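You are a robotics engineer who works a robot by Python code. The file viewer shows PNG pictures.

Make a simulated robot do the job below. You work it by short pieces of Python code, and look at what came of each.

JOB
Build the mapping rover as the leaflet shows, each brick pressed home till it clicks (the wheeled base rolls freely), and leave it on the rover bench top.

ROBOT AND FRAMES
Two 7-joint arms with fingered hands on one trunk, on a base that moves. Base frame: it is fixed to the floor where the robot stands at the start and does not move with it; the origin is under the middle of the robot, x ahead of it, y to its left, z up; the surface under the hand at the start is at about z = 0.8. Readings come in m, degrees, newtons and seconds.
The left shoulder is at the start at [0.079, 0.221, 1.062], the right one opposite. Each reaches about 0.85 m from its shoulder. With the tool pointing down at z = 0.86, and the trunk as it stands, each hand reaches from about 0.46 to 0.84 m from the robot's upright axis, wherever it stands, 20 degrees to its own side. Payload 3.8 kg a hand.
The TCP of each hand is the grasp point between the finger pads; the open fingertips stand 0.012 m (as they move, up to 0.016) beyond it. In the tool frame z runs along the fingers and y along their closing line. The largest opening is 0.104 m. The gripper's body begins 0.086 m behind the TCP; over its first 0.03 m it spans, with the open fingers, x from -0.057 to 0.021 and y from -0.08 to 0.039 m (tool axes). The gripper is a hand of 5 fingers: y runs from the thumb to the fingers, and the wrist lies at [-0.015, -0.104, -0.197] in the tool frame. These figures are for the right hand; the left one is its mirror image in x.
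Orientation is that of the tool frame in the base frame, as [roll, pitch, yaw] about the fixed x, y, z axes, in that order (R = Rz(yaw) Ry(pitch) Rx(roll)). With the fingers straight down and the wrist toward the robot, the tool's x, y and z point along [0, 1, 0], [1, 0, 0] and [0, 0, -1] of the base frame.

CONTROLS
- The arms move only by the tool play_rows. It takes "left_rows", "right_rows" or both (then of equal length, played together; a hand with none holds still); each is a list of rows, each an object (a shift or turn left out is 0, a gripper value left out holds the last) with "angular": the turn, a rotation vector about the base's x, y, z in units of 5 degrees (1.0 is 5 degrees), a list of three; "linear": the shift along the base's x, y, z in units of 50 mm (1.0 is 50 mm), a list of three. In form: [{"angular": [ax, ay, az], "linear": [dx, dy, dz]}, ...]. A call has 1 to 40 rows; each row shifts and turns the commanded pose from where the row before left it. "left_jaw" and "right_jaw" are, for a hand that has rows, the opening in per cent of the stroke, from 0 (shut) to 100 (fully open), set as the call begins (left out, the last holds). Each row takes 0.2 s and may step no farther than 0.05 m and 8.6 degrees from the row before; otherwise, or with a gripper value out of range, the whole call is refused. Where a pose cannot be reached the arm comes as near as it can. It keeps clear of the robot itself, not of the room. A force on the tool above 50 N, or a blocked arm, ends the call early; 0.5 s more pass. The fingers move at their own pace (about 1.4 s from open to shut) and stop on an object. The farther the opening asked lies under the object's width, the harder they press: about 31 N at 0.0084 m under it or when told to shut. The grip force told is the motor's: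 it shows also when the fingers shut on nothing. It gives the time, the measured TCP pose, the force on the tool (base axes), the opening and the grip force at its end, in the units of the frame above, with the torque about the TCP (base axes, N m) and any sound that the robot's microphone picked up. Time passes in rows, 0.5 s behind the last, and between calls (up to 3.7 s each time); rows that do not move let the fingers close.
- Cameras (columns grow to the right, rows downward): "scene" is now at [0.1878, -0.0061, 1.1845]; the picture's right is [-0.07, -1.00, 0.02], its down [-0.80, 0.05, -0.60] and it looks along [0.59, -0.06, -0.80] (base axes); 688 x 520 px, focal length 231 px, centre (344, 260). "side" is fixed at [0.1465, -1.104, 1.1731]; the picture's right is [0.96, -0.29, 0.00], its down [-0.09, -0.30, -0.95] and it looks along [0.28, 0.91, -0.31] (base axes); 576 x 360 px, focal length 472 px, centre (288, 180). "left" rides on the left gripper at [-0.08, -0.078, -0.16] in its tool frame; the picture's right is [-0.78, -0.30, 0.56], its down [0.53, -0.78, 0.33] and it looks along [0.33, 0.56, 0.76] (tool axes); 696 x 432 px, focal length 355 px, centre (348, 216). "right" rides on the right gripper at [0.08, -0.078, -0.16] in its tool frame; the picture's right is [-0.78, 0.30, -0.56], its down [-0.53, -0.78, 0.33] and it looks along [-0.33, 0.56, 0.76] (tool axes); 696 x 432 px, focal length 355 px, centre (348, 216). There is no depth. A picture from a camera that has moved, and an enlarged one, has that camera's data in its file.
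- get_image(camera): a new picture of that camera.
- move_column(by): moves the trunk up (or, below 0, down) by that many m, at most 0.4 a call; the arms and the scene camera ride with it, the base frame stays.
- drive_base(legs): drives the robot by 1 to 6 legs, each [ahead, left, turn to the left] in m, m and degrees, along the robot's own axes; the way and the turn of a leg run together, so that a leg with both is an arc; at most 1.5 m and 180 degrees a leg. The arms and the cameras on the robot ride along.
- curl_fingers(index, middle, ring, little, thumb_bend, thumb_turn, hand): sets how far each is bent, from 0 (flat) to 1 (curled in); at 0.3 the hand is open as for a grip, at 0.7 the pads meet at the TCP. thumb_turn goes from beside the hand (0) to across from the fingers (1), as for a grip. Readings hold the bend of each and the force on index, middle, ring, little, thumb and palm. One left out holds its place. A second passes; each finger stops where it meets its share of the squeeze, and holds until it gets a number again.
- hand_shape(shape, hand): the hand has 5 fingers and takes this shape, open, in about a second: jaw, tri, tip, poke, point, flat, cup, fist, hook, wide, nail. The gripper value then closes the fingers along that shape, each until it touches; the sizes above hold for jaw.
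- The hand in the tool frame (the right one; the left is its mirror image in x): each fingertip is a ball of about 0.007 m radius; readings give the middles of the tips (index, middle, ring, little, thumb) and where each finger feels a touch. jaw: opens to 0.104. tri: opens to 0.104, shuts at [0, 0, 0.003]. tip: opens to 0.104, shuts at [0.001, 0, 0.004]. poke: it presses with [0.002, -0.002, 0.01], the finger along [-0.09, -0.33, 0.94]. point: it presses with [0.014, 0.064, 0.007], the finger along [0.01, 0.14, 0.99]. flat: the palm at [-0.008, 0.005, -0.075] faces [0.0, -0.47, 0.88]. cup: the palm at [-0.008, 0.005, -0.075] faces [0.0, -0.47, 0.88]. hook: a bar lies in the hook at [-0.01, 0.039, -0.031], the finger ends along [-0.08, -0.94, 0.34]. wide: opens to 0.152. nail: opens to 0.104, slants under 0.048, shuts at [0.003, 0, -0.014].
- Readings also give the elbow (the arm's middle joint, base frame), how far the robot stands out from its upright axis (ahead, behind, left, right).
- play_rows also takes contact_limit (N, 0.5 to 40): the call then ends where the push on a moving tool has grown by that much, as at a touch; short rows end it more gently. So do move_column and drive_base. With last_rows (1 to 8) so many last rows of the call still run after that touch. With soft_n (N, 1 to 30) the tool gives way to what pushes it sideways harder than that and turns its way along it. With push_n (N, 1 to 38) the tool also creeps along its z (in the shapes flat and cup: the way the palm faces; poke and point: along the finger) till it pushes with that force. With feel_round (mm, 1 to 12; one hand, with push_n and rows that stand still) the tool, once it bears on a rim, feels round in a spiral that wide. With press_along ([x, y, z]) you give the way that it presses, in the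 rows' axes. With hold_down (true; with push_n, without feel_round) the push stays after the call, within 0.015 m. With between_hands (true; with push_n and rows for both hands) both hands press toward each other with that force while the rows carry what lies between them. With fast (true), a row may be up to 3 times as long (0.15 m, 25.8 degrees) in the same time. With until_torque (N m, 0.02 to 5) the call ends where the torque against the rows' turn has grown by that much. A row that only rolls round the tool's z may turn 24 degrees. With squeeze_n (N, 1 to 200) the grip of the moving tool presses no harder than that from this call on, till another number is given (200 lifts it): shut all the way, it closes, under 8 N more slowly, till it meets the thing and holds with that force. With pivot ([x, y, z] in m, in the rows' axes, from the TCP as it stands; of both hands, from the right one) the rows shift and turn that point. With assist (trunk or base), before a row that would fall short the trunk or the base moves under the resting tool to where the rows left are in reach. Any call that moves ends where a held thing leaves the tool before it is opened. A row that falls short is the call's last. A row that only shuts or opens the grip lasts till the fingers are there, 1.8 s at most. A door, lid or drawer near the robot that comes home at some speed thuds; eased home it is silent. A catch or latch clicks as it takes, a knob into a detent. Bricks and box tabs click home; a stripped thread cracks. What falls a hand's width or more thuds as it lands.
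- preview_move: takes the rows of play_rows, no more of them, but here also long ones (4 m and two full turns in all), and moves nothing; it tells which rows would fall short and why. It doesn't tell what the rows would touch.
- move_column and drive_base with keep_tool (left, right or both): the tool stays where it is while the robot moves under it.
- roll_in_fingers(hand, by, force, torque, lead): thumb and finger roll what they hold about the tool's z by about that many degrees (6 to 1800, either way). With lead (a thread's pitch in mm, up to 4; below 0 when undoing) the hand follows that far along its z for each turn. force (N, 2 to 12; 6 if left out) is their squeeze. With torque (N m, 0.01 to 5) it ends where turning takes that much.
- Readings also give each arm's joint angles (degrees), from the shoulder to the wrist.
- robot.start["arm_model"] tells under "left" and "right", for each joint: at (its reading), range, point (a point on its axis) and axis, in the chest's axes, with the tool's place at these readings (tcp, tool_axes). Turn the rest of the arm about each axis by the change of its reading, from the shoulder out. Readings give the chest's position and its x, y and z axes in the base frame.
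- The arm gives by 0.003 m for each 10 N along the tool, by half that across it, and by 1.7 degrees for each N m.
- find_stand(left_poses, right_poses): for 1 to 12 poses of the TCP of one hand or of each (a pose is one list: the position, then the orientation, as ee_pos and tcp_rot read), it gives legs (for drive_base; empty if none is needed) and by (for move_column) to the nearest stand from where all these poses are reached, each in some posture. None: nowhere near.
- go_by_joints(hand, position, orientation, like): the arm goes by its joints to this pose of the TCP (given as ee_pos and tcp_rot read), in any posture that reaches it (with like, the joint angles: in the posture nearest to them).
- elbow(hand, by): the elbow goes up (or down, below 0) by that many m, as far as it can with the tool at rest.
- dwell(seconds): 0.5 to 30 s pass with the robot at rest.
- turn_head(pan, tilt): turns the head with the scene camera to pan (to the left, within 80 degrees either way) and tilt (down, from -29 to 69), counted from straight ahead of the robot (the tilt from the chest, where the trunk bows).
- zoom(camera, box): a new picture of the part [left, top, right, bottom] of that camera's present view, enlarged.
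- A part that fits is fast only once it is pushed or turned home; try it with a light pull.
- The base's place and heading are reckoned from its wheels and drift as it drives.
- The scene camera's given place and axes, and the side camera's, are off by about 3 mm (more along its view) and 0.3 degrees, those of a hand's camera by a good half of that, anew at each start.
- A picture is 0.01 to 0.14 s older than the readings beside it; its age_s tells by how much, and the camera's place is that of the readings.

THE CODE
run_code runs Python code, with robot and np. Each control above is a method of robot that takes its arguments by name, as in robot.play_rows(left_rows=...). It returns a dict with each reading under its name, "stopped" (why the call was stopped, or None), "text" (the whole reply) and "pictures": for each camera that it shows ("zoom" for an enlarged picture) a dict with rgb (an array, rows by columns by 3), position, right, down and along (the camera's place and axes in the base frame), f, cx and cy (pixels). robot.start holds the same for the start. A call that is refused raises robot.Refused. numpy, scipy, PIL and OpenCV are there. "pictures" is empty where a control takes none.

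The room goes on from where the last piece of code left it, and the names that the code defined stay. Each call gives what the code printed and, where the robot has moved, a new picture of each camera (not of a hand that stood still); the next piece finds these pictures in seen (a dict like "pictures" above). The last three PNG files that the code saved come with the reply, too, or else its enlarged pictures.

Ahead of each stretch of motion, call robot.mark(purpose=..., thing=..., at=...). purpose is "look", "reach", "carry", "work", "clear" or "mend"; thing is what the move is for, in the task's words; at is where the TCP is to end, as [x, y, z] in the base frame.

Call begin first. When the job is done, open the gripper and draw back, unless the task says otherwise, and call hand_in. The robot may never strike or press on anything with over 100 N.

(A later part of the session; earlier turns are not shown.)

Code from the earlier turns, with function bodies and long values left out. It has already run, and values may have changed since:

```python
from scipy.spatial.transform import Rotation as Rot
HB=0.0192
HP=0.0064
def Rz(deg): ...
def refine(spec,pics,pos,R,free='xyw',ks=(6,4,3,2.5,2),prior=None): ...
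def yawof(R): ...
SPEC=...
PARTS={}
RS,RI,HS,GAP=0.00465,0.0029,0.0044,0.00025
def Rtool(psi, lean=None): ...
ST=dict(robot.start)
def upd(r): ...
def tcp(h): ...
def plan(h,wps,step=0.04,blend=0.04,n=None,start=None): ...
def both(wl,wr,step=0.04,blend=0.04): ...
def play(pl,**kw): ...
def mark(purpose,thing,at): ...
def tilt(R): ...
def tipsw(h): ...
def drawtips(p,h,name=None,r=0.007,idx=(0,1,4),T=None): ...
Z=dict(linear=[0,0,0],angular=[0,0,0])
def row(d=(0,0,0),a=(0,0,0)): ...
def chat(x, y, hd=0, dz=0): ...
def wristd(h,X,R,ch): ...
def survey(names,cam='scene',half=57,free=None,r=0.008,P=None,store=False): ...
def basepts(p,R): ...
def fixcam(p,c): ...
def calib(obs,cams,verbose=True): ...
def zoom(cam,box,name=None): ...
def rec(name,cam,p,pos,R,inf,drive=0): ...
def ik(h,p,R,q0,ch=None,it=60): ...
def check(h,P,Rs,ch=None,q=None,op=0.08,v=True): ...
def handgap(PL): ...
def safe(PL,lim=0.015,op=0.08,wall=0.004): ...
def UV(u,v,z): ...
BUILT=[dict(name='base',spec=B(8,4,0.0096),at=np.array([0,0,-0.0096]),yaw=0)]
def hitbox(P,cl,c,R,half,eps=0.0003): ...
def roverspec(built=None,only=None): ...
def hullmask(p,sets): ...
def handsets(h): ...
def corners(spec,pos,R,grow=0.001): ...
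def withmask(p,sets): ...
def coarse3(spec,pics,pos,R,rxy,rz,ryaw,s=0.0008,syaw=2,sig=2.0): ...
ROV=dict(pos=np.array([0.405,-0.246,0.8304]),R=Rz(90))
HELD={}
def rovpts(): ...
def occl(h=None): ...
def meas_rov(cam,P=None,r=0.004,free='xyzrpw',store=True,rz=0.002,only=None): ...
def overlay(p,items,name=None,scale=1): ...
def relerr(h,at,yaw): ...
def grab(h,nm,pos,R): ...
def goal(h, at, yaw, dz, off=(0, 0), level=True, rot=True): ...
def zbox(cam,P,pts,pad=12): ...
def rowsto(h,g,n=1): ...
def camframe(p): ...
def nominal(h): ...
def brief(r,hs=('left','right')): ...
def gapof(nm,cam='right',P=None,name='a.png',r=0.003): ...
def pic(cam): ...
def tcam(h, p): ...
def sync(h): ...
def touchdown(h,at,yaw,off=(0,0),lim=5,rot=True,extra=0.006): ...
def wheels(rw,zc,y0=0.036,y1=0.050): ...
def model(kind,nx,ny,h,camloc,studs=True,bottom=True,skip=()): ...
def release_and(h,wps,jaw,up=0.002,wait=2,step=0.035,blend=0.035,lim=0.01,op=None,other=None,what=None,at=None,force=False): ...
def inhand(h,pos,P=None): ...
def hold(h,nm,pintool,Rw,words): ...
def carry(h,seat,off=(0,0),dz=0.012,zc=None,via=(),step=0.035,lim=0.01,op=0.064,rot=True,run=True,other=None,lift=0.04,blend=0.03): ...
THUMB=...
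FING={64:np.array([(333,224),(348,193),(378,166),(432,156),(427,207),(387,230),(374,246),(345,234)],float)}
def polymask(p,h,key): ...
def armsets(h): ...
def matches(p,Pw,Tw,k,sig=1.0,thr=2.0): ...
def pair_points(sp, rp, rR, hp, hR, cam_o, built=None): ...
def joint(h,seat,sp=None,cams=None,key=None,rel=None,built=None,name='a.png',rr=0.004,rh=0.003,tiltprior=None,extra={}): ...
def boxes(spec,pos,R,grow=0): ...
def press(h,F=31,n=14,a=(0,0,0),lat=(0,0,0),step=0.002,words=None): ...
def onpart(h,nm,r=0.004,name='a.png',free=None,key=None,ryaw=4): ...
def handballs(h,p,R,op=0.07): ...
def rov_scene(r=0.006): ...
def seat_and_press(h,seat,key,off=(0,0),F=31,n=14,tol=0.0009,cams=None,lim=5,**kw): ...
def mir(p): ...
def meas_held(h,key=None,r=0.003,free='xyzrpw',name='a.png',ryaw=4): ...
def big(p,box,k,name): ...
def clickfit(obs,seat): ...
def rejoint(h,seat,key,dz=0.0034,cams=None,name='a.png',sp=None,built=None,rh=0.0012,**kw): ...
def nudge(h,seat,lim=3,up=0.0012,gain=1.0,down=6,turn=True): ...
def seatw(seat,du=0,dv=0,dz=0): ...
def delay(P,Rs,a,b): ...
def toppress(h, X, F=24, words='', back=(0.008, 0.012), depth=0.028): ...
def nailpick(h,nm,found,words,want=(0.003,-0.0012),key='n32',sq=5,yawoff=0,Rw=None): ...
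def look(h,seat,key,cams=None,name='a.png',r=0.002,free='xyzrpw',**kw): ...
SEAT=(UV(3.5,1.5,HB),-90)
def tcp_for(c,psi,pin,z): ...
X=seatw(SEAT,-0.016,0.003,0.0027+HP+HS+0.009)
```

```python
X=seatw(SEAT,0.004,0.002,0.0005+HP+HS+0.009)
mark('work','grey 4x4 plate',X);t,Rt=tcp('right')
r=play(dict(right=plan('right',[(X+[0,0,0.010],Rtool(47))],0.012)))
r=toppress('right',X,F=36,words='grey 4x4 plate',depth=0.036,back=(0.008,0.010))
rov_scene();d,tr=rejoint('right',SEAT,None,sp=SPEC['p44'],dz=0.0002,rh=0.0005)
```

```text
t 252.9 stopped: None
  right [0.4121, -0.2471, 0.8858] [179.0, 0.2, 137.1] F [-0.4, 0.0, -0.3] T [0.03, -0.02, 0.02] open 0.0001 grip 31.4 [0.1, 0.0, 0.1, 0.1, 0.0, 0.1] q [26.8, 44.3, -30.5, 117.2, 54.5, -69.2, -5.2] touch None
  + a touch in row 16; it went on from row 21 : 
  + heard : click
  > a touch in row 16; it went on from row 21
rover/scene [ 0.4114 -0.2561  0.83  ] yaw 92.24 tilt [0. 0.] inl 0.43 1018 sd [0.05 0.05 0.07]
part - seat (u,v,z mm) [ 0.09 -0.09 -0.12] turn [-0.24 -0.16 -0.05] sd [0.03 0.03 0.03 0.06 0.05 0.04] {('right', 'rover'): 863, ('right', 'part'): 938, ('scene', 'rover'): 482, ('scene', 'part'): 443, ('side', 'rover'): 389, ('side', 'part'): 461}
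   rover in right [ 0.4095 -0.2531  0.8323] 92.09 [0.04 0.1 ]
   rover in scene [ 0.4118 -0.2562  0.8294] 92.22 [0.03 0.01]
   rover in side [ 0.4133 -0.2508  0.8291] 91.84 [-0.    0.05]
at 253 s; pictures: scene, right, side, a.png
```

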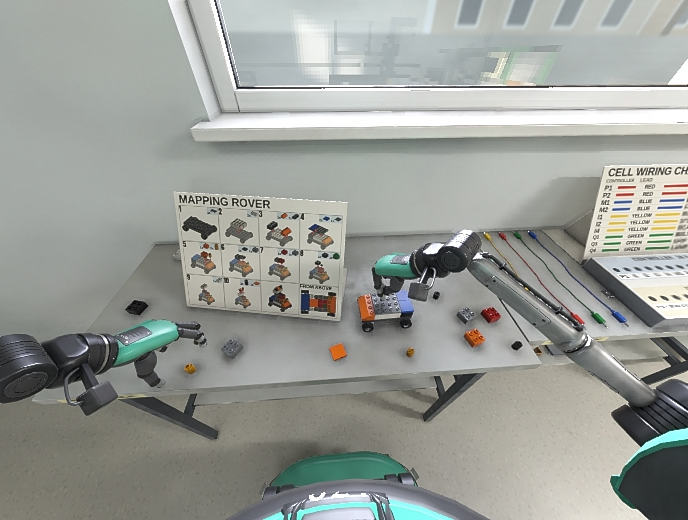

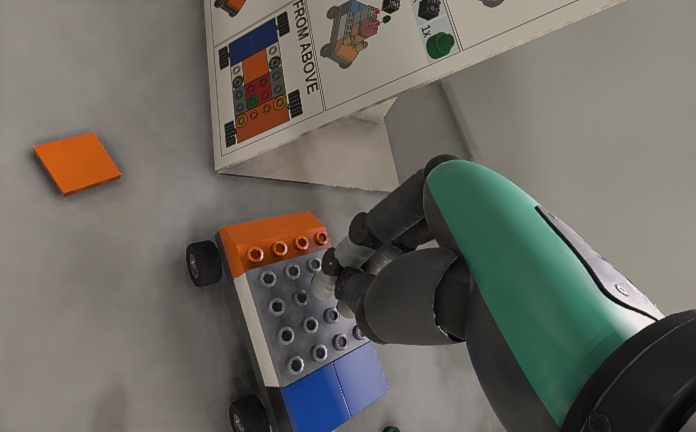

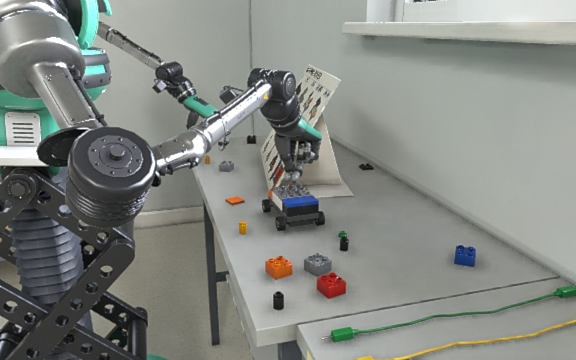

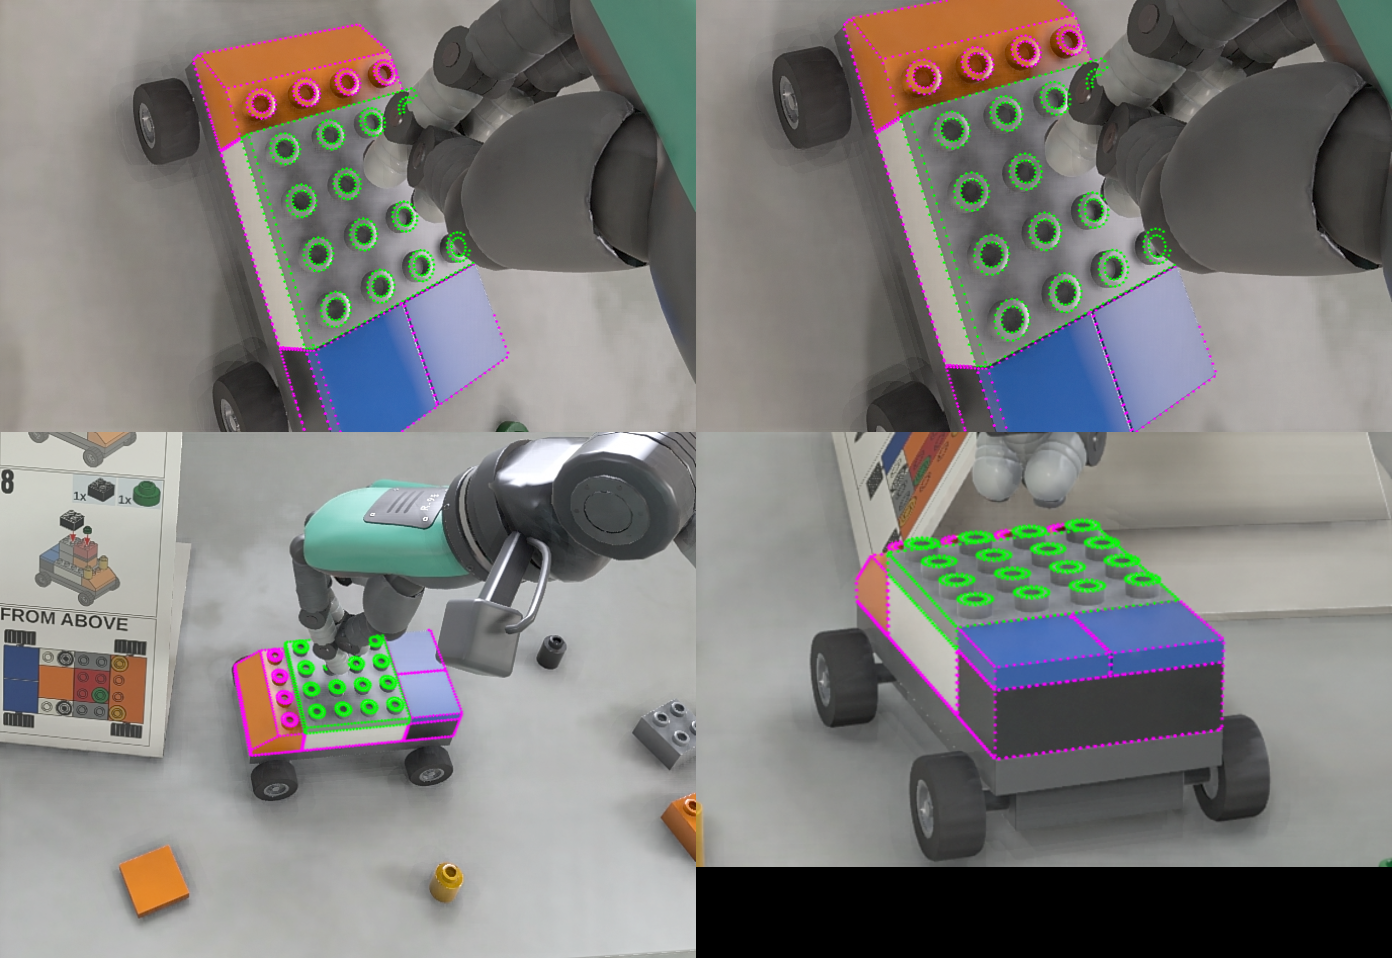

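```python
BUILT.append(dict(name='plate',spec=SPEC['p44'],at=SEAT[0],yaw=-90))
a1=onpart('left','amber1',r=0.004,name='b.png');PARTS['amber1']['pos']=a1[0]
def aim(h,pos,psi,want,z,P=None,lean=None):
    # TCP pose that has the thing (seen at pos by this hand's camera) at want=(x,y) in the tool
    t,Rt=tcp(h);e=inhand(h,pos,P);return tcp_for(t+Rt@e,psi,want,z)
GL=aim('left',a1[0],-30,(0.0026,-0.001),0.834)
a2=PARTS['amber2']['pos'];GR=tcp_for(a2,60,(0,0),0.842);t,Rt=tcp('right')
PL=both([GL],[(t+[-0.03,-0.01,0.008],None),(GR[0]+[0.01,0.003,0.035],GR[1]),GR],0.025,0.025)
if safe(PL,op=0.035):
    mark('reach','amber round bricks',GR[0]);r=play(PL,left_jaw=32,right_jaw=32,squeeze_n=200);brief(r)
    a1=onpart('left','amber1',r=0.003,name='a.png');a2=onpart('right','amber2',r=0.004,name='b.png');print(r['left_fingertips'],r['right_fingertips'])
```

```text
left amber1 [0.2972 0.1986 0.8   ] yaw 0.0 in tool [ 2.2 -1.1 52.7] inl 0.58
left rows 8 leaf (0.128, 6, 8) wall (0.403, 9) sill 0.394 ikerr 0.0 q [ 61. 101. -93. 130.  62. -22.  11.]
right rows 8 leaf (0.055, 5, 0) wall (0.283, 9) sill 0.276 ikerr 0.0001 q [ -1.  66. -19. 130.  68. -53. -21.]
hand gap 0.354
['every row is in reach']
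SAFE
t 254.9 stopped: None
  left [0.2968, 0.1951, 0.8333] [-179.9, 0.2, 59.8] F [0.3, 0.1, 0.8] T [0.0, 0.02, 0.0] open 0.0334 grip 0.1 [0.1, 0.0, 0.0, 0.1, 0.0, 0.0] q [60.5, 100.4, -92.0, 129.4, 63.4, -21.9, 9.7] touch None
  right [0.2985, -0.2967, 0.8417] [-179.9, -0.3, 150.0] F [-0.6, -0.1, 0.2] T [0.03, 0.01, 0.0] open 0.0333 grip 0.0 [0.0, 0.1, 0.0, 0.1, 0.1, 0.0] q [-1.0, 66.4, -18.8, 130.4, 68.6, -52.4, -20.6] touch None
left amber1 [0.2976 0.1993 0.8   ] yaw 0.0 in tool [ 3.5 -0.8 33.4] inl 0.52
right amber2 [ 0.3002 -0.2956  0.8   ] yaw 0.0 in tool [-0.4  2.5 41.1] inl 0.34
[[-0.0086, 0.0229, 0.0044], [0.0092, 0.0229, 0.0044], [0.0244, -0.0064, -0.0546], [0.0362, -0.0082, -0.0616], [0.0001, -0.0236, 0.0039]] [[0.0079, 0.0228, 0.0045], [-0.009, 0.0232, 0.004], [-0.0252, -0.0057, -0.0561], [-0.037, -0.0077, -0.0619], [-0.0003, -0.0255, 0.0032]]
at 255 s; pictures: scene, right, left, side, a.png, b.png
```

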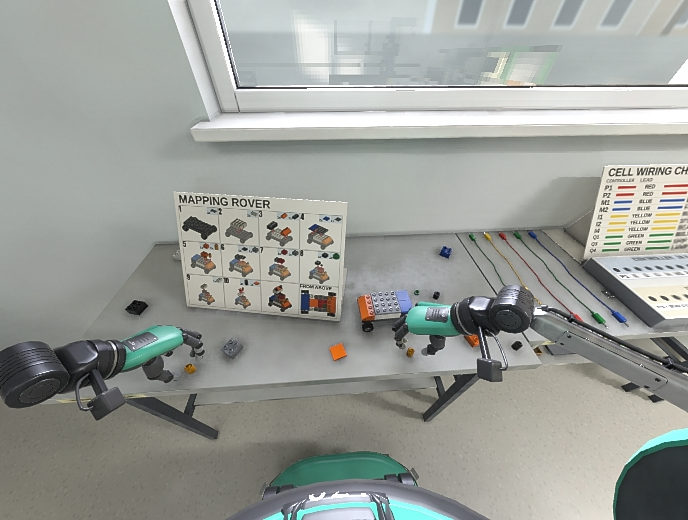

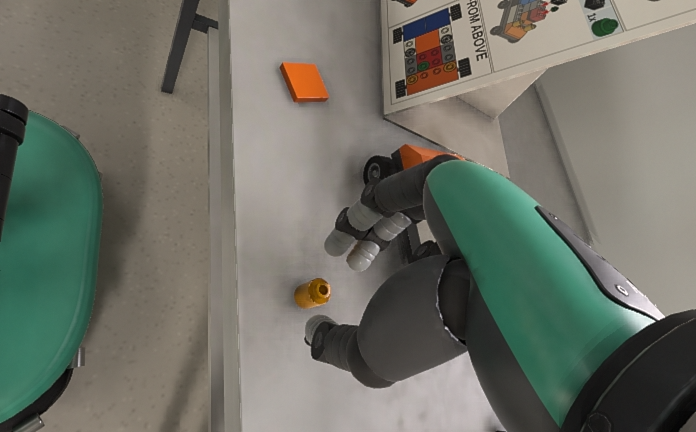

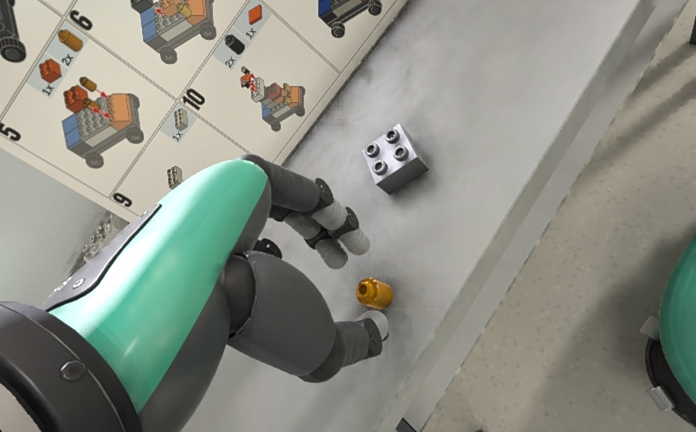

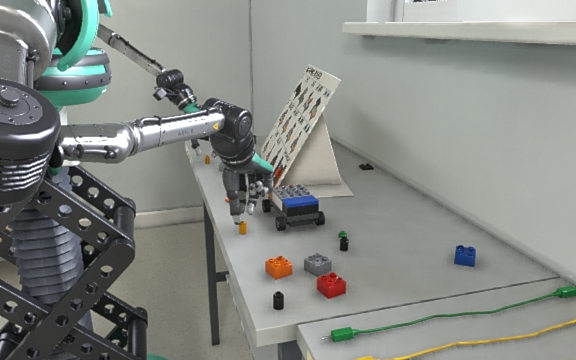

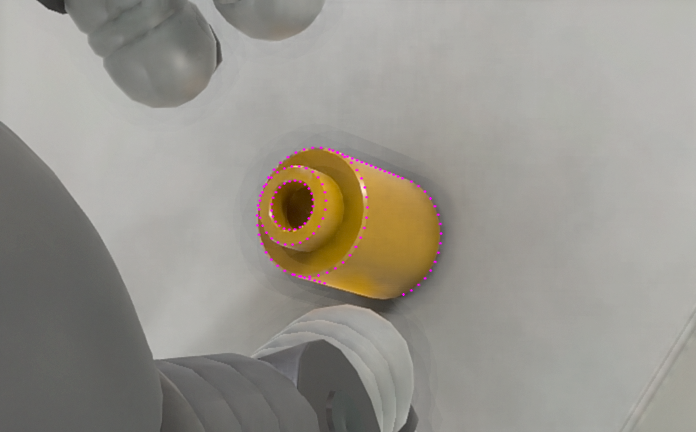

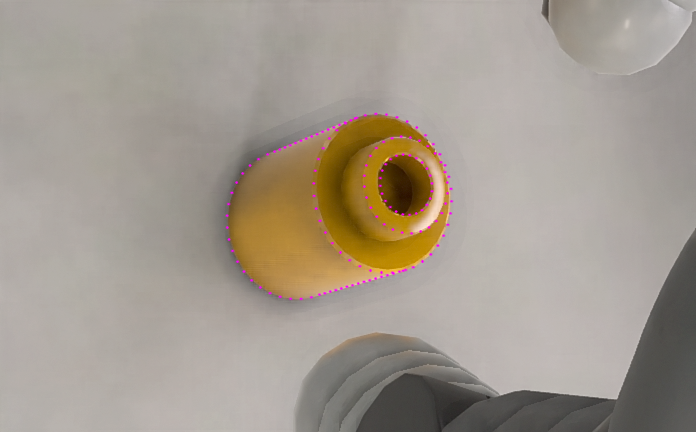

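```python
def descend(h,pos,want,zt,psi=None,step=0.012,P=None):
    # plan that brings the thing seen at pos to (want, zt) in the tool
    t,Rt=tcp(h);e=inhand(h,pos,P);X=t+Rt@e;R=Rt if psi is None else Rtool(psi)
    G=X-R@np.array([want[0],want[1],zt]);mid=np.r_[G[:2],t[2]-(t[2]-G[2])*0.3]
    return [(mid,R),(G,R)]
wl=descend('left',a1[0],(0.0028,-0.0004),0.0185);wr=descend('right',a2[0],(-0.0005,0.0003),0.0185)
mark('reach','amber round bricks',wr[-1][0]);r=play(both(wl,wr,0.008,0.004));brief(r)
a1=onpart('left','amber1',r=0.002,name='a.png');a2=onpart('right','amber2',r=0.002,name='b.png')
drawtips(zbox('right',pic('right'),[a2[0],a2[0]+[0,0,0.02]],50),'right','c.png');
```

```text
t 256.1 stopped: None
  left [0.2975, 0.1958, 0.8177] [-179.9, 0.2, 59.8] F [-0.3, 1.1, 0.2] T [0.01, 0.03, 0.02] open 0.0334 grip 0.1 [0.0, 0.0, 0.0, 0.0, 0.0, 0.1] q [59.7, 98.7, -93.4, 127.6, 60.0, -20.2, 12.0] touch None
  right [0.2987, -0.2945, 0.8199] [-179.9, -0.4, 149.9] F [0.2, -0.2, 0.1] T [0.02, -0.01, -0.04] open 0.0333 grip 0.0 [0.0, 0.0, 0.1, 0.0, 0.1, 0.0] q [-0.6, 63.7, -21.6, 127.7, 66.0, -51.5, -22.2] touch None
left amber1 [0.299  0.1994 0.8   ] yaw 0.0 in tool [ 2.6 -0.1 19. ] inl 0.45
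right amber2 [ 0.2985 -0.2949  0.8   ] yaw 0.0 in tool [ 0.1 -1.2 18. ] inl 0.56
at 256 s; pictures: scene, right, left, side, a.png, b.png, c.png
```

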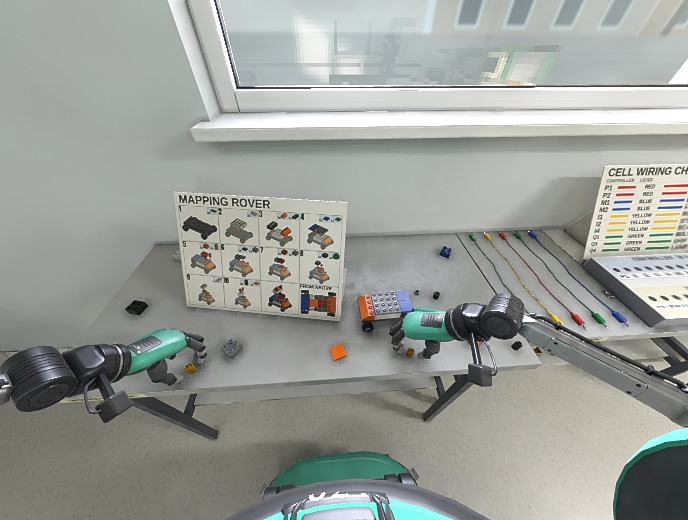

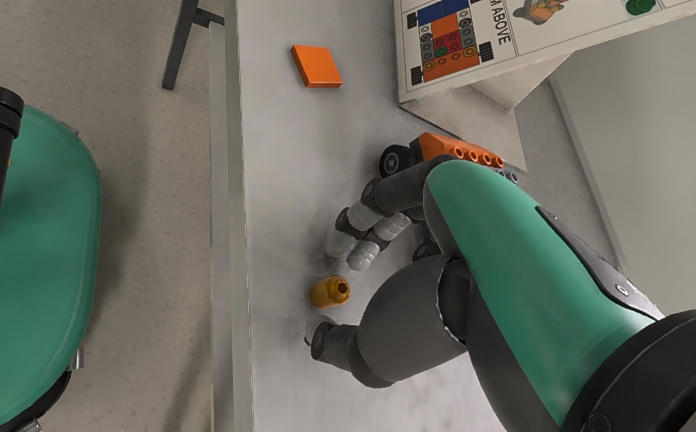

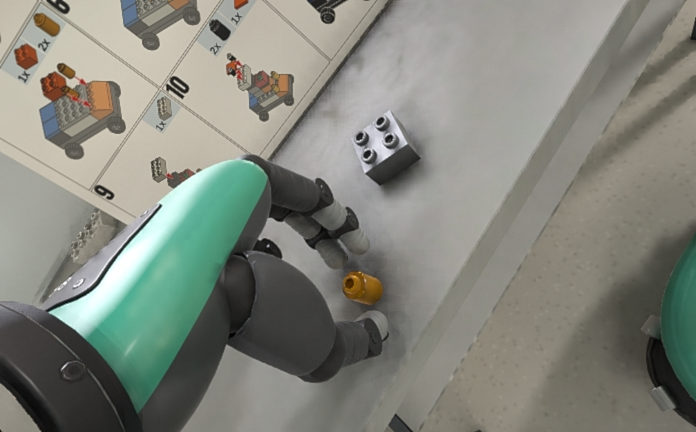

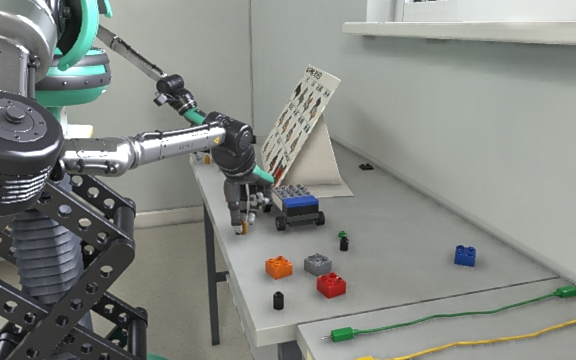

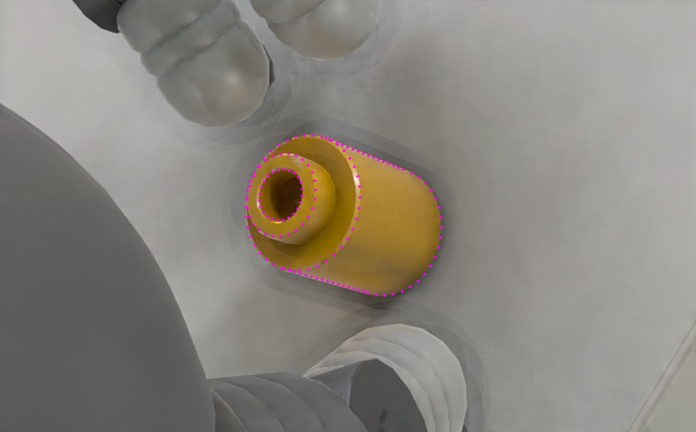

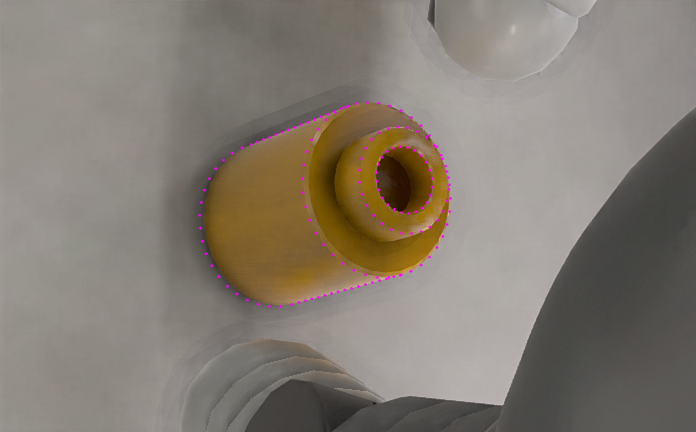

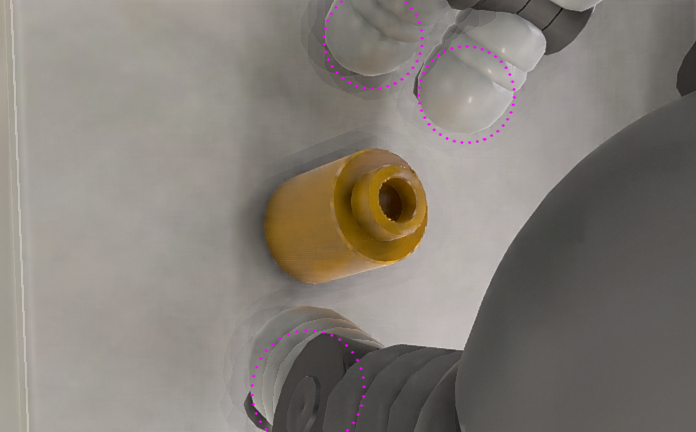

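```python
Rt=tcp('right')[1]
r=upd(robot.play_rows(left_rows=[Z]*5,right_rows=[row(Rt@[0.0003,-0.0014,0])]+[Z]*4,left_jaw=0,right_jaw=0,squeeze_n=7));brief(r);print(r['left_fingertips'],r['right_fingertips'])
hold('left','amber1',[0.0026,-0.0003,0.019],np.eye(3),'amber round brick');hold('right','amber2',[0,0.0003,0.018],np.eye(3),'amber round brick')
meas_held('left',None,free='xyzrp',name='a.png');meas_held('right',None,free='xyzrp',name='b.png')
```

```text
t 257.5 stopped: None
  left [0.2976, 0.1959, 0.8182] [180.0, 0.2, 59.8] F [1.0, -0.1, 0.4] T [-0.01, 0.0, 0.02] open 0.008 grip 4.8 [0.9, 1.4, 0.0, 0.0, 1.9, 0.0] q [59.7, 98.7, -93.4, 127.6, 60.0, -20.3, 12.0] touch [[-0.0039, 0.0033, 0.0039], [0.0061, 0.0044, 0.004], None, None, [0.0002, -0.0106, 0.0033]]
  right [0.2978, -0.2944, 0.8206] [-179.9, -0.4, 149.9] F [0.4, 0.6, 0.2] T [0.02, -0.01, 0.02] open 0.0097 grip 3.2 [0.9, 0.1, 0.0, 0.0, 0.6, 0.0] q [-0.9, 64.0, -21.5, 127.8, 66.1, -51.2, -22.2] touch [[0.0037, 0.004, 0.0043], None, None, None, [-0.0005, -0.009, 0.0027]]
  + left_mean force : [0.04, -0.04, 0.27]
  + right_mean force : [0.08, 0.14, 0.35]
[[-0.0093, 0.0061, 0.003], [0.0078, 0.0088, 0.0038], [0.0244, -0.0064, -0.0546], [0.0362, -0.0082, -0.0616], [0.0007, -0.0171, 0.0033]] [[0.0089, 0.0079, 0.0038], [-0.0099, 0.01, 0.0039], [-0.0252, -0.0057, -0.0561], [-0.037, -0.0077, -0.0619], [-0.0001, -0.0169, 0.0022]]
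held [0.2972 0.201  0.8001] yaw -0.00 tilt [-0.51  0.12] in tool [ 3.2 -2.9 19.5] inl 0.31 sd [0.36 0.09 0.61 0.18 0.25]
held [ 0.3023 -0.2954  0.7991] yaw -0.00 tilt [-0.87 -0.38] in tool [-1.9  0.4 20.5] inl 0.31 sd [0.45 0.14 0.84 0.18 0.27]
at 258 s; pictures: scene, right, left, side, a.png, b.png
```

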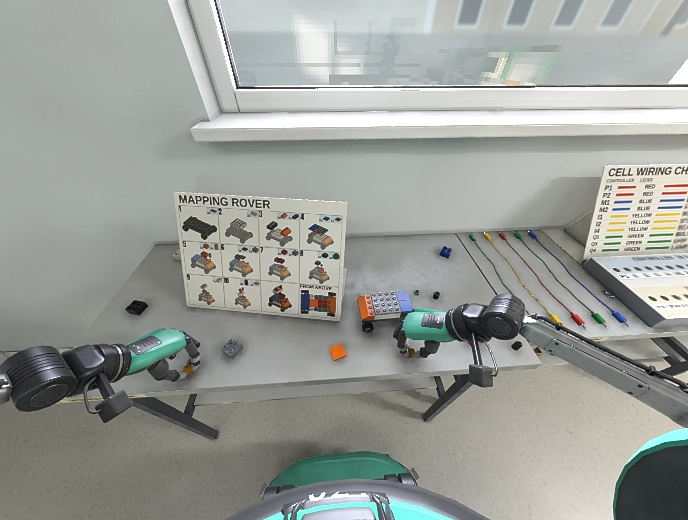

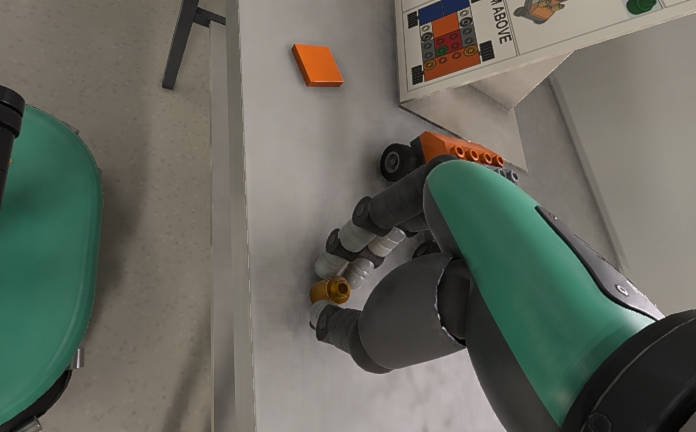

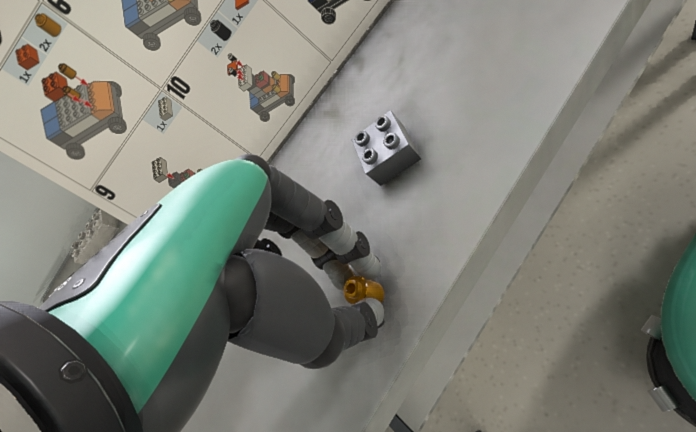

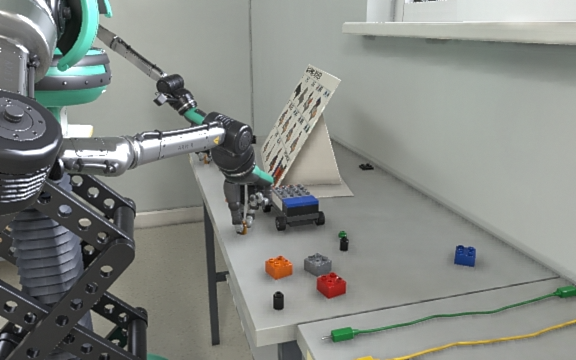

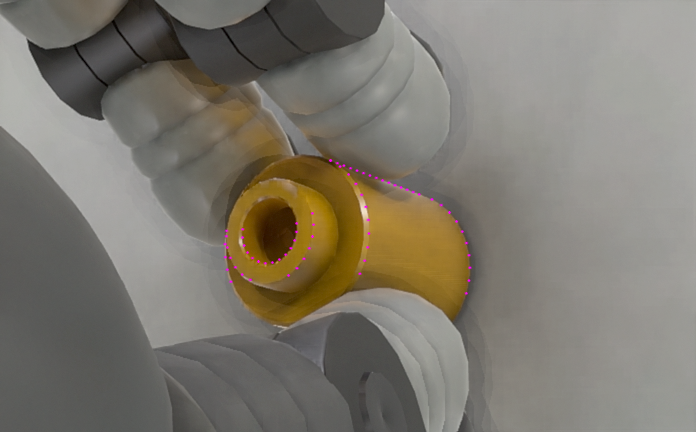

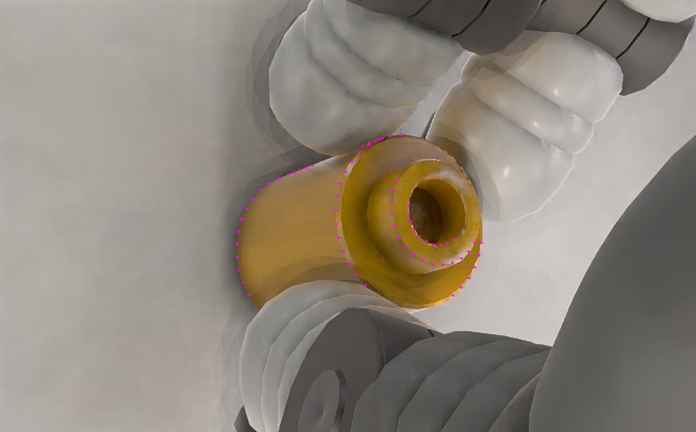

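```python
mark('reach','amber round bricks',tcp('right')[0])
r=upd(robot.play_rows(left_rows=[Z]*2,right_rows=[Z]*2,left_jaw=0,right_jaw=0,squeeze_n=14));brief(r);print(r['left_fingertips'],r['right_fingertips'])
print({k:v for k,v in THUMB.items() if k==32})
zoom('left',[290,248,406,320],'a.png');zoom('right',[290,248,406,320],'b.png');
```

```text
t 258.5 stopped: None
  left [0.2974, 0.196, 0.8181] [180.0, 0.2, 59.8] F [-0.4, 0.0, 0.3] T [-0.01, -0.02, 0.01] open 0.0057 grip 10.0 [3.1, 6.6, 0.0, 0.0, 8.9, 0.1] q [59.7, 98.7, -93.4, 127.6, 60.0, -20.2, 12.0] touch [[-0.0048, 0.0031, 0.0042], [0.006, 0.0062, 0.0043], None, None, [-0.0006, -0.0082, 0.0036]]
  right [0.2978, -0.2943, 0.8204] [-179.9, -0.4, 149.9] F [-0.3, 0.8, 0.1] T [0.01, -0.01, 0.03] open 0.0091 grip 9.3 [4.7, 5.5, 0.0, 0.0, 8.3, 0.0] q [-0.9, 64.0, -21.5, 127.8, 66.1, -51.2, -22.2] touch [[0.0052, 0.005, 0.0032], [-0.0055, 0.0063, 0.0024], None, None, [-0.001, -0.0077, 0.0029]]
  + left_mean force : [-0.1, 0.01, 0.45]
  + right_mean force : [0.06, 0.01, 0.19]
[[-0.0092, 0.0041, 0.0045], [0.0083, 0.0101, 0.004], [0.0245, -0.0068, -0.0642], [0.0357, -0.0082, -0.0691], [-0.0003, -0.0129, 0.003]] [[0.0075, 0.0081, 0.0041], [-0.0086, 0.01, 0.0035], [-0.0252, -0.0071, -0.0622], [-0.036, -0.0073, -0.068], [0.0002, -0.0132, 0.0025]]
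{32: array([[446., 253.],
       [470., 300.],
       [466., 345.],
       [434., 362.],
       [391., 377.],
       [363., 366.],
       [346., 355.],
       [316., 345.],
       [308., 322.],
       [316., 296.],
       [338., 298.],
       [361., 310.],
       [374., 285.],
       [406., 262.]])}
at 258 s; pictures: scene, side, a.png, b.png
```

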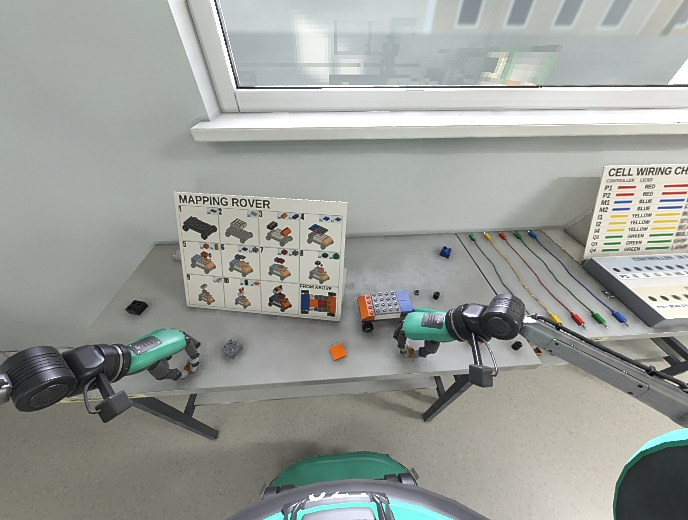

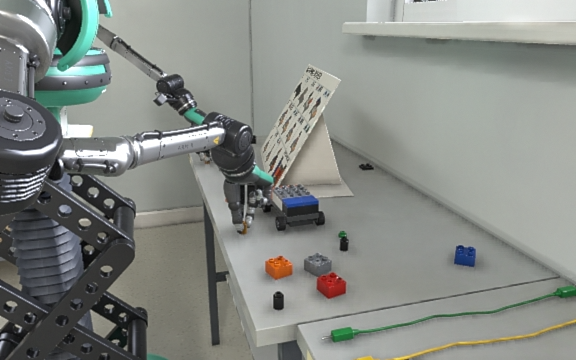

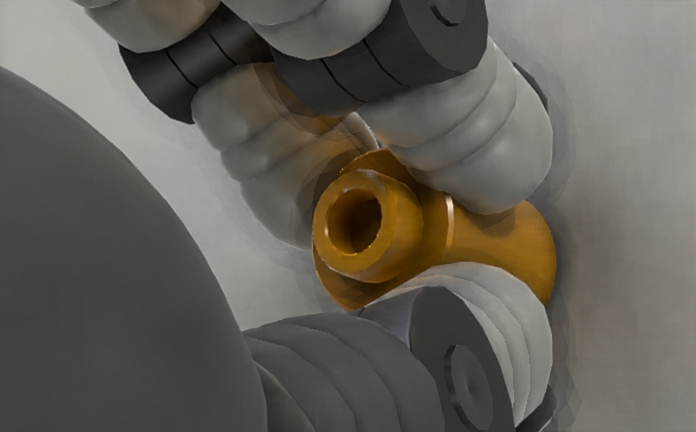

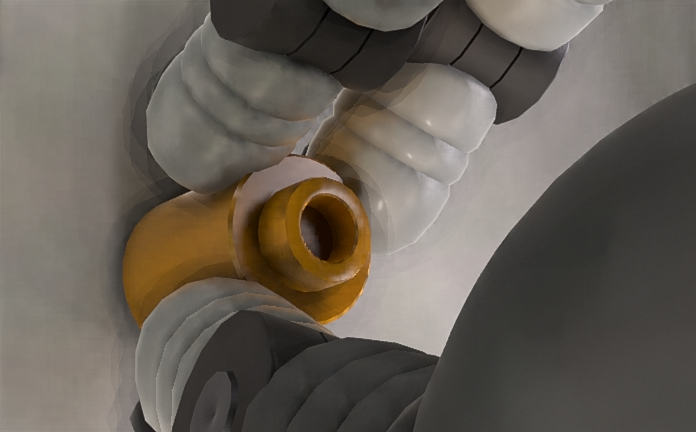

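```python
zp=lambda L:np.array([[290+x/6,248+y/6] for x,y in L])
armT=np.array([[363,366],[391,377],[434,362],[466,345],[470,300],[446,253],[406,258],[374,282]],float)
THUMB['rR']=np.vstack([zp([(445,345),(345,328),(305,298),(252,270),(198,268),(155,290),(128,330),(122,432)]),[[316,335],[346,352]],armT])
FING['rR']=np.vstack([zp([(195,0),(138,100),(143,168),(200,203),(255,180),(300,157),(345,170),(372,262),(425,252),(478,175),(508,130),(578,65),(610,0)]),[[440,225],[440,150],[350,195]]])
THUMB['rL']=np.vstack([zp([(445,325),(341,298),(296,272),(236,252),(172,274),(135,340),(130,432)]),[[316,335],[346,352]],armT])
FING['rL']=np.vstack([zp([(195,0),(135,100),(135,150),(152,200),(206,224),(270,196),(318,152),(350,160),(385,256),(440,230),(485,175),(512,130),(582,65),(610,0)]),[[440,225],[440,150],[350,195]]])
r=upd(robot.get_image(camera='left'));brief(r);print(r['left_fingertips'],r['right_fingertips'])
meas_held('left','rL',free='xyzrp',name='a.png');meas_held('right','rR',free='xyzrp',name='b.png')
```

```text
t None stopped: None
  + taken : 
  > taken
Traceback (most recent call last):
  File "code123", line 7, in <module>
    r=upd(robot.get_image(camera='left'));brief(r);print(r['left_fingertips'],r['right_fingertips'])
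                                                         ~^^^^^^^^^^^^^^^^^^^
KeyError: 'left_fingertips'
at 258 s; pictures: none, as the robot has not moved
```

```python
meas_held('left','rL',free='xyzrp',name='a.png');meas_held('right','rR',free='xyzrp',name='b.png')
```

```text
held [0.2991 0.2005 0.7996] yaw 0.00 tilt [ 0.7  -0.43] in tool [ 3.7 -0.9 19.7] inl 0.31 sd [0.43 0.13 0.74 0.25 0.35]
held [ 0.303  -0.2949  0.7987] yaw -0.01 tilt [1.44 1.27] in tool [-2.3  1.1 20.8] inl 0.33 sd [0.31 0.11 0.57 0.18 0.27]
at 258 s; pictures: a.png, b.png
```

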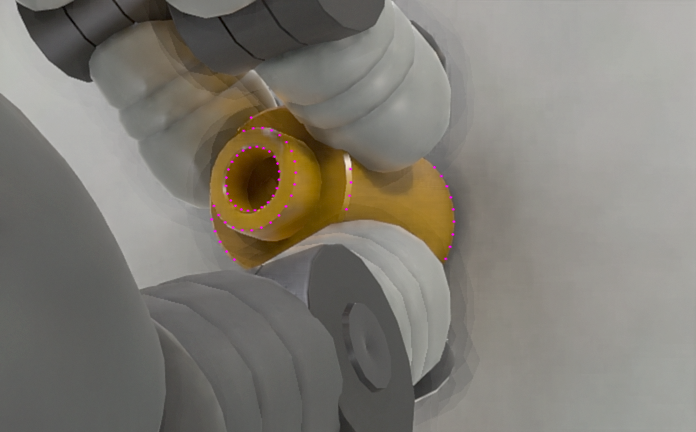

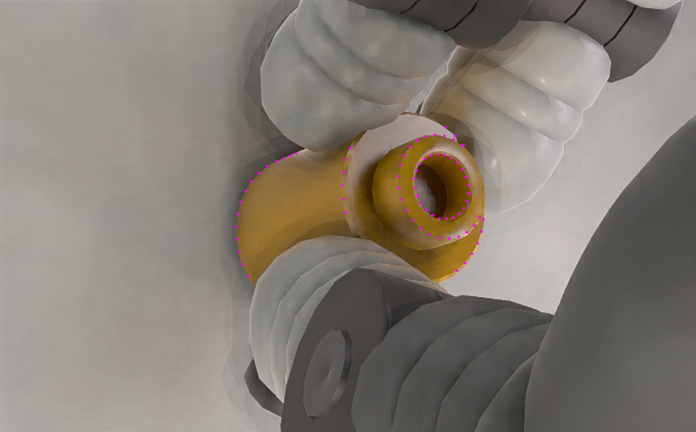

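```python
def psiof(R): return float(np.degrees(np.arctan2(R[1,1],R[0,1])))
def goal(h,at,yaw,dz,off=(0,0),level=True,rot=True):
    # TCP pose that puts the held part dz over its seat
    Hd=HELD[h];t,Rt=tcp(h);Rr=ROV['R']
    Rw=Rr@Rz(yaw)
    if Hd['spec']['kind']=='round':
        a=Hd['Rw'][:,2];b=Rr[:,2];D=Rot.from_rotvec(np.cross(a,b)).as_matrix() if Hd.get('level',True) else np.eye(3)
        if 'psi' in Hd: D=Rz((Hd['psi']-psiof(D@Rt)+180)%360-180)@D
    else: D=Rw@Hd['Rw'].T
    if not rot: D=np.eye(3)
    X=ROV['pos']+Rr@(at+np.array([off[0],off[1],dz]))
    return X+D@(t-Hd['pos']),D@Rt
for h,k in(('left','rL'),('right','rR')):
    Hd=HELD[h];P=pic(h);t,Rt=tcam(h,P);pos=t+Rt@Hd['p'];o=np.array(P['position']);pos=o+(pos-o)*(0.8-o[2])/(pos[2]-o[2])
    z=zbox(h,P,corners(Hd['spec'],pos,np.eye(3)),10);z['mask']=polymask(z,h,k)
    pos,R,inf=refine(Hd['spec'],[z],pos,Hd['Rw'],'xyrp',ks=(6,4,3,2.5));Hd.update(p=inhand(h,pos,P),R=Rt.T@R);sync(h);print(h,Hd['p']*1000,tilt(R),inf['inl'])
SEAT=(UV(6,3,HB),0);HELD['right']['psi']=26;ROV['R']=Rz(yawof(ROV['R']))
r=carry('right',SEAT,dz=0.013,zc=0.895,via=[([0.335,-0.265,0.89],Rtool(48))],step=0.03,lift=0.045,op=0.012)
if r and not r['stopped']: d,tr=look('right',SEAT,'rR',r=0)
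```

```text
left [ 3.4943 -1.0398 19.3481] [ 0.54 -0.49] 0.28
right [-1.7896  0.6242 19.4593] [0.9 1.2] 0.27
right rows 11 leaf (0.047, 5, 11) wall (0.321, 9) sill 0.304 ikerr 0.0002 q [ 22.  38. -34. 128.  29. -77.  25.]
hand gap 0.31
['every row is in reach']
SAFE
t 261.1 stopped: None
  right [0.3839, -0.2132, 0.8826] [178.6, 0.1, 116.2] F [-0.1, -0.4, -0.5] T [-0.02, 0.01, -0.02] open 0.0092 grip 9.6 [4.7, 5.7, 0.0, 0.0, 8.2, 0.0] q [21.5, 38.3, -34.5, 127.4, 28.4, -76.9, 24.3] touch [[0.0036, 0.0048, 0.0035], [-0.0059, 0.006, 0.0037], None, None, [-0.0008, -0.0082, 0.0031]]
alone: inl 0.31 [0.17 0.51]
part - seat (u,v,z mm) [-0.01  0.89 13.62] turn [ 0.73 -0.15] sd [0.06 0.09 0.09 0.25 0.16 0.1 ] {('right', 'rover'): 611, ('right', 'part'): 99, ('scene', 'rover'): 441, ('scene', 'part'): 0, ('side', 'rover'): 869, ('side', 'part'): 23}
   rover in right [ 0.4108 -0.2531  0.8322] 92.03 [0.12 0.01]
   rover in scene [ 0.4115 -0.2561  0.8295] 92.2 [0.04 0.02]
   rover in side [ 0.4136 -0.2501  0.8288] 91.87 [-0.02  0.02]
   in tool [-0.6 -0.5 18.3]
at 261 s; pictures: scene, right, side, a.png
```

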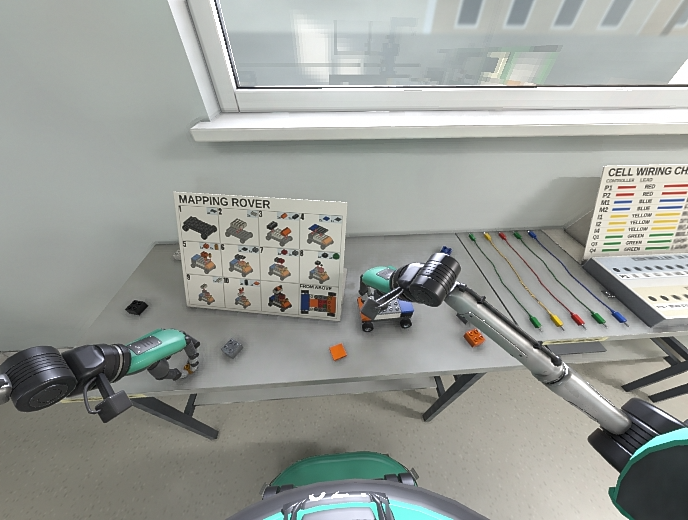

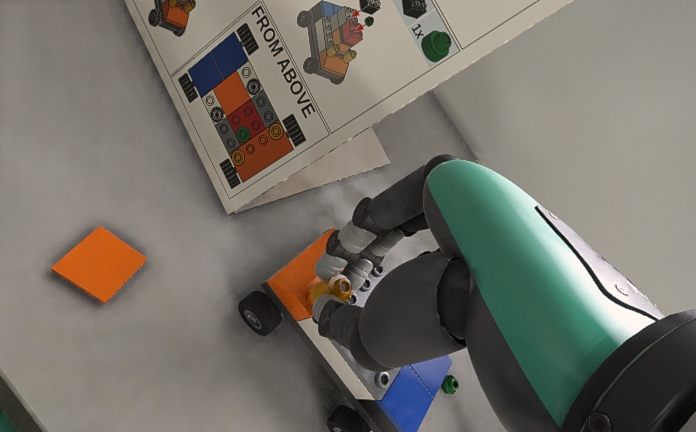

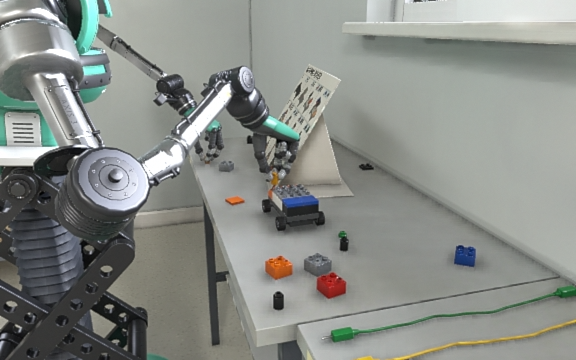

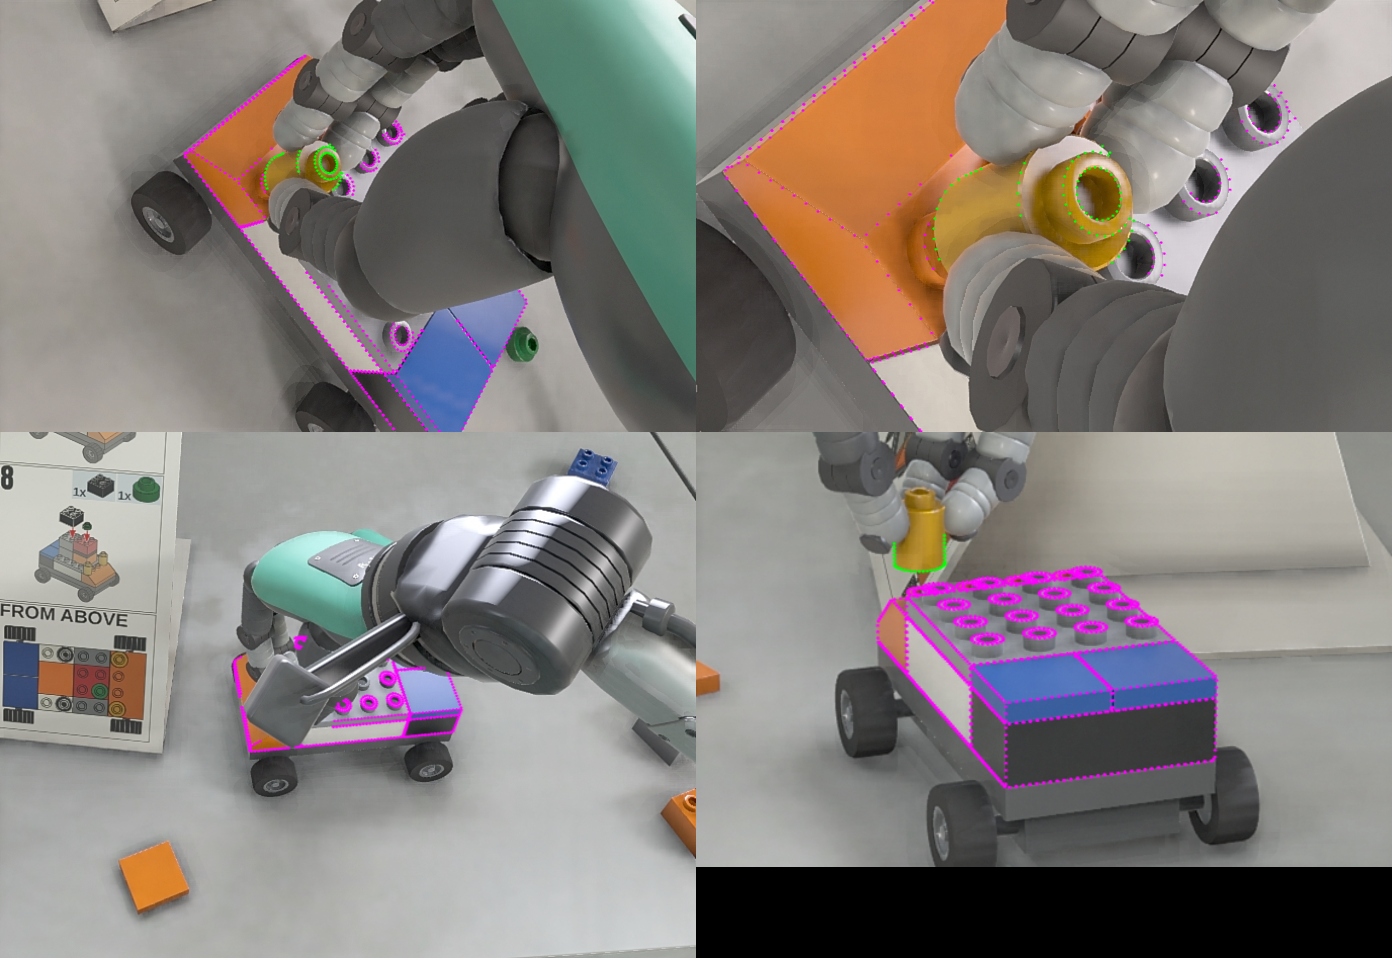

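```python
ROV['R']=Rz(yawof(ROV['R']));HELD['right']['level']=False
touchdown('right',*SEAT,off=(0.0002,0),lim=3);d,tr=look('right',SEAT,'rR',r=0)
```

```text
t 262.6 stopped: stopped in row 5 (right hand): the force on the tool changed by as much as was asked; the commanded pose now lies on the row's line, as far along as the tool got
  right [0.3849, -0.2142, 0.8765] [178.6, 0.0, 116.3] F [0.2, 0.0, 1.7] T [-0.04, -0.01, 0.0] open 0.0088 grip 12.1 [4.5, 6.3, 0.0, 0.1, 9.9, 0.0] q [20.8, 38.5, -34.8, 126.9, 27.9, -75.7, 24.1] touch [[0.0046, 0.0039, 0.0032], [-0.0068, 0.0062, 0.0028], None, None, [-0.0003, -0.0085, 0.0031]]
alone: inl 0.2 [-0.89  1.42]
part - seat (u,v,z mm) [ 2.1   3.9  11.69] turn [0.53 0.58] sd [0.1  0.19 0.22 0.43 0.24 0.1 ] {('right', 'rover'): 520, ('right', 'part'): 65, ('scene', 'rover'): 377, ('scene', 'part'): 0, ('side', 'rover'): 849, ('side', 'part'): 7}
   rover in right [ 0.4107 -0.2538  0.8325] 91.92 [0.1  0.23]
   rover in scene [ 0.4119 -0.257   0.8291] 92.16 [0.01 0.05]
   rover in side [ 0.4137 -0.2506  0.8287] 91.88 [-0.02  0.03]
   in tool [ 1.2 -1.9 12.9]
at 263 s; pictures: scene, right, side, a.png
```

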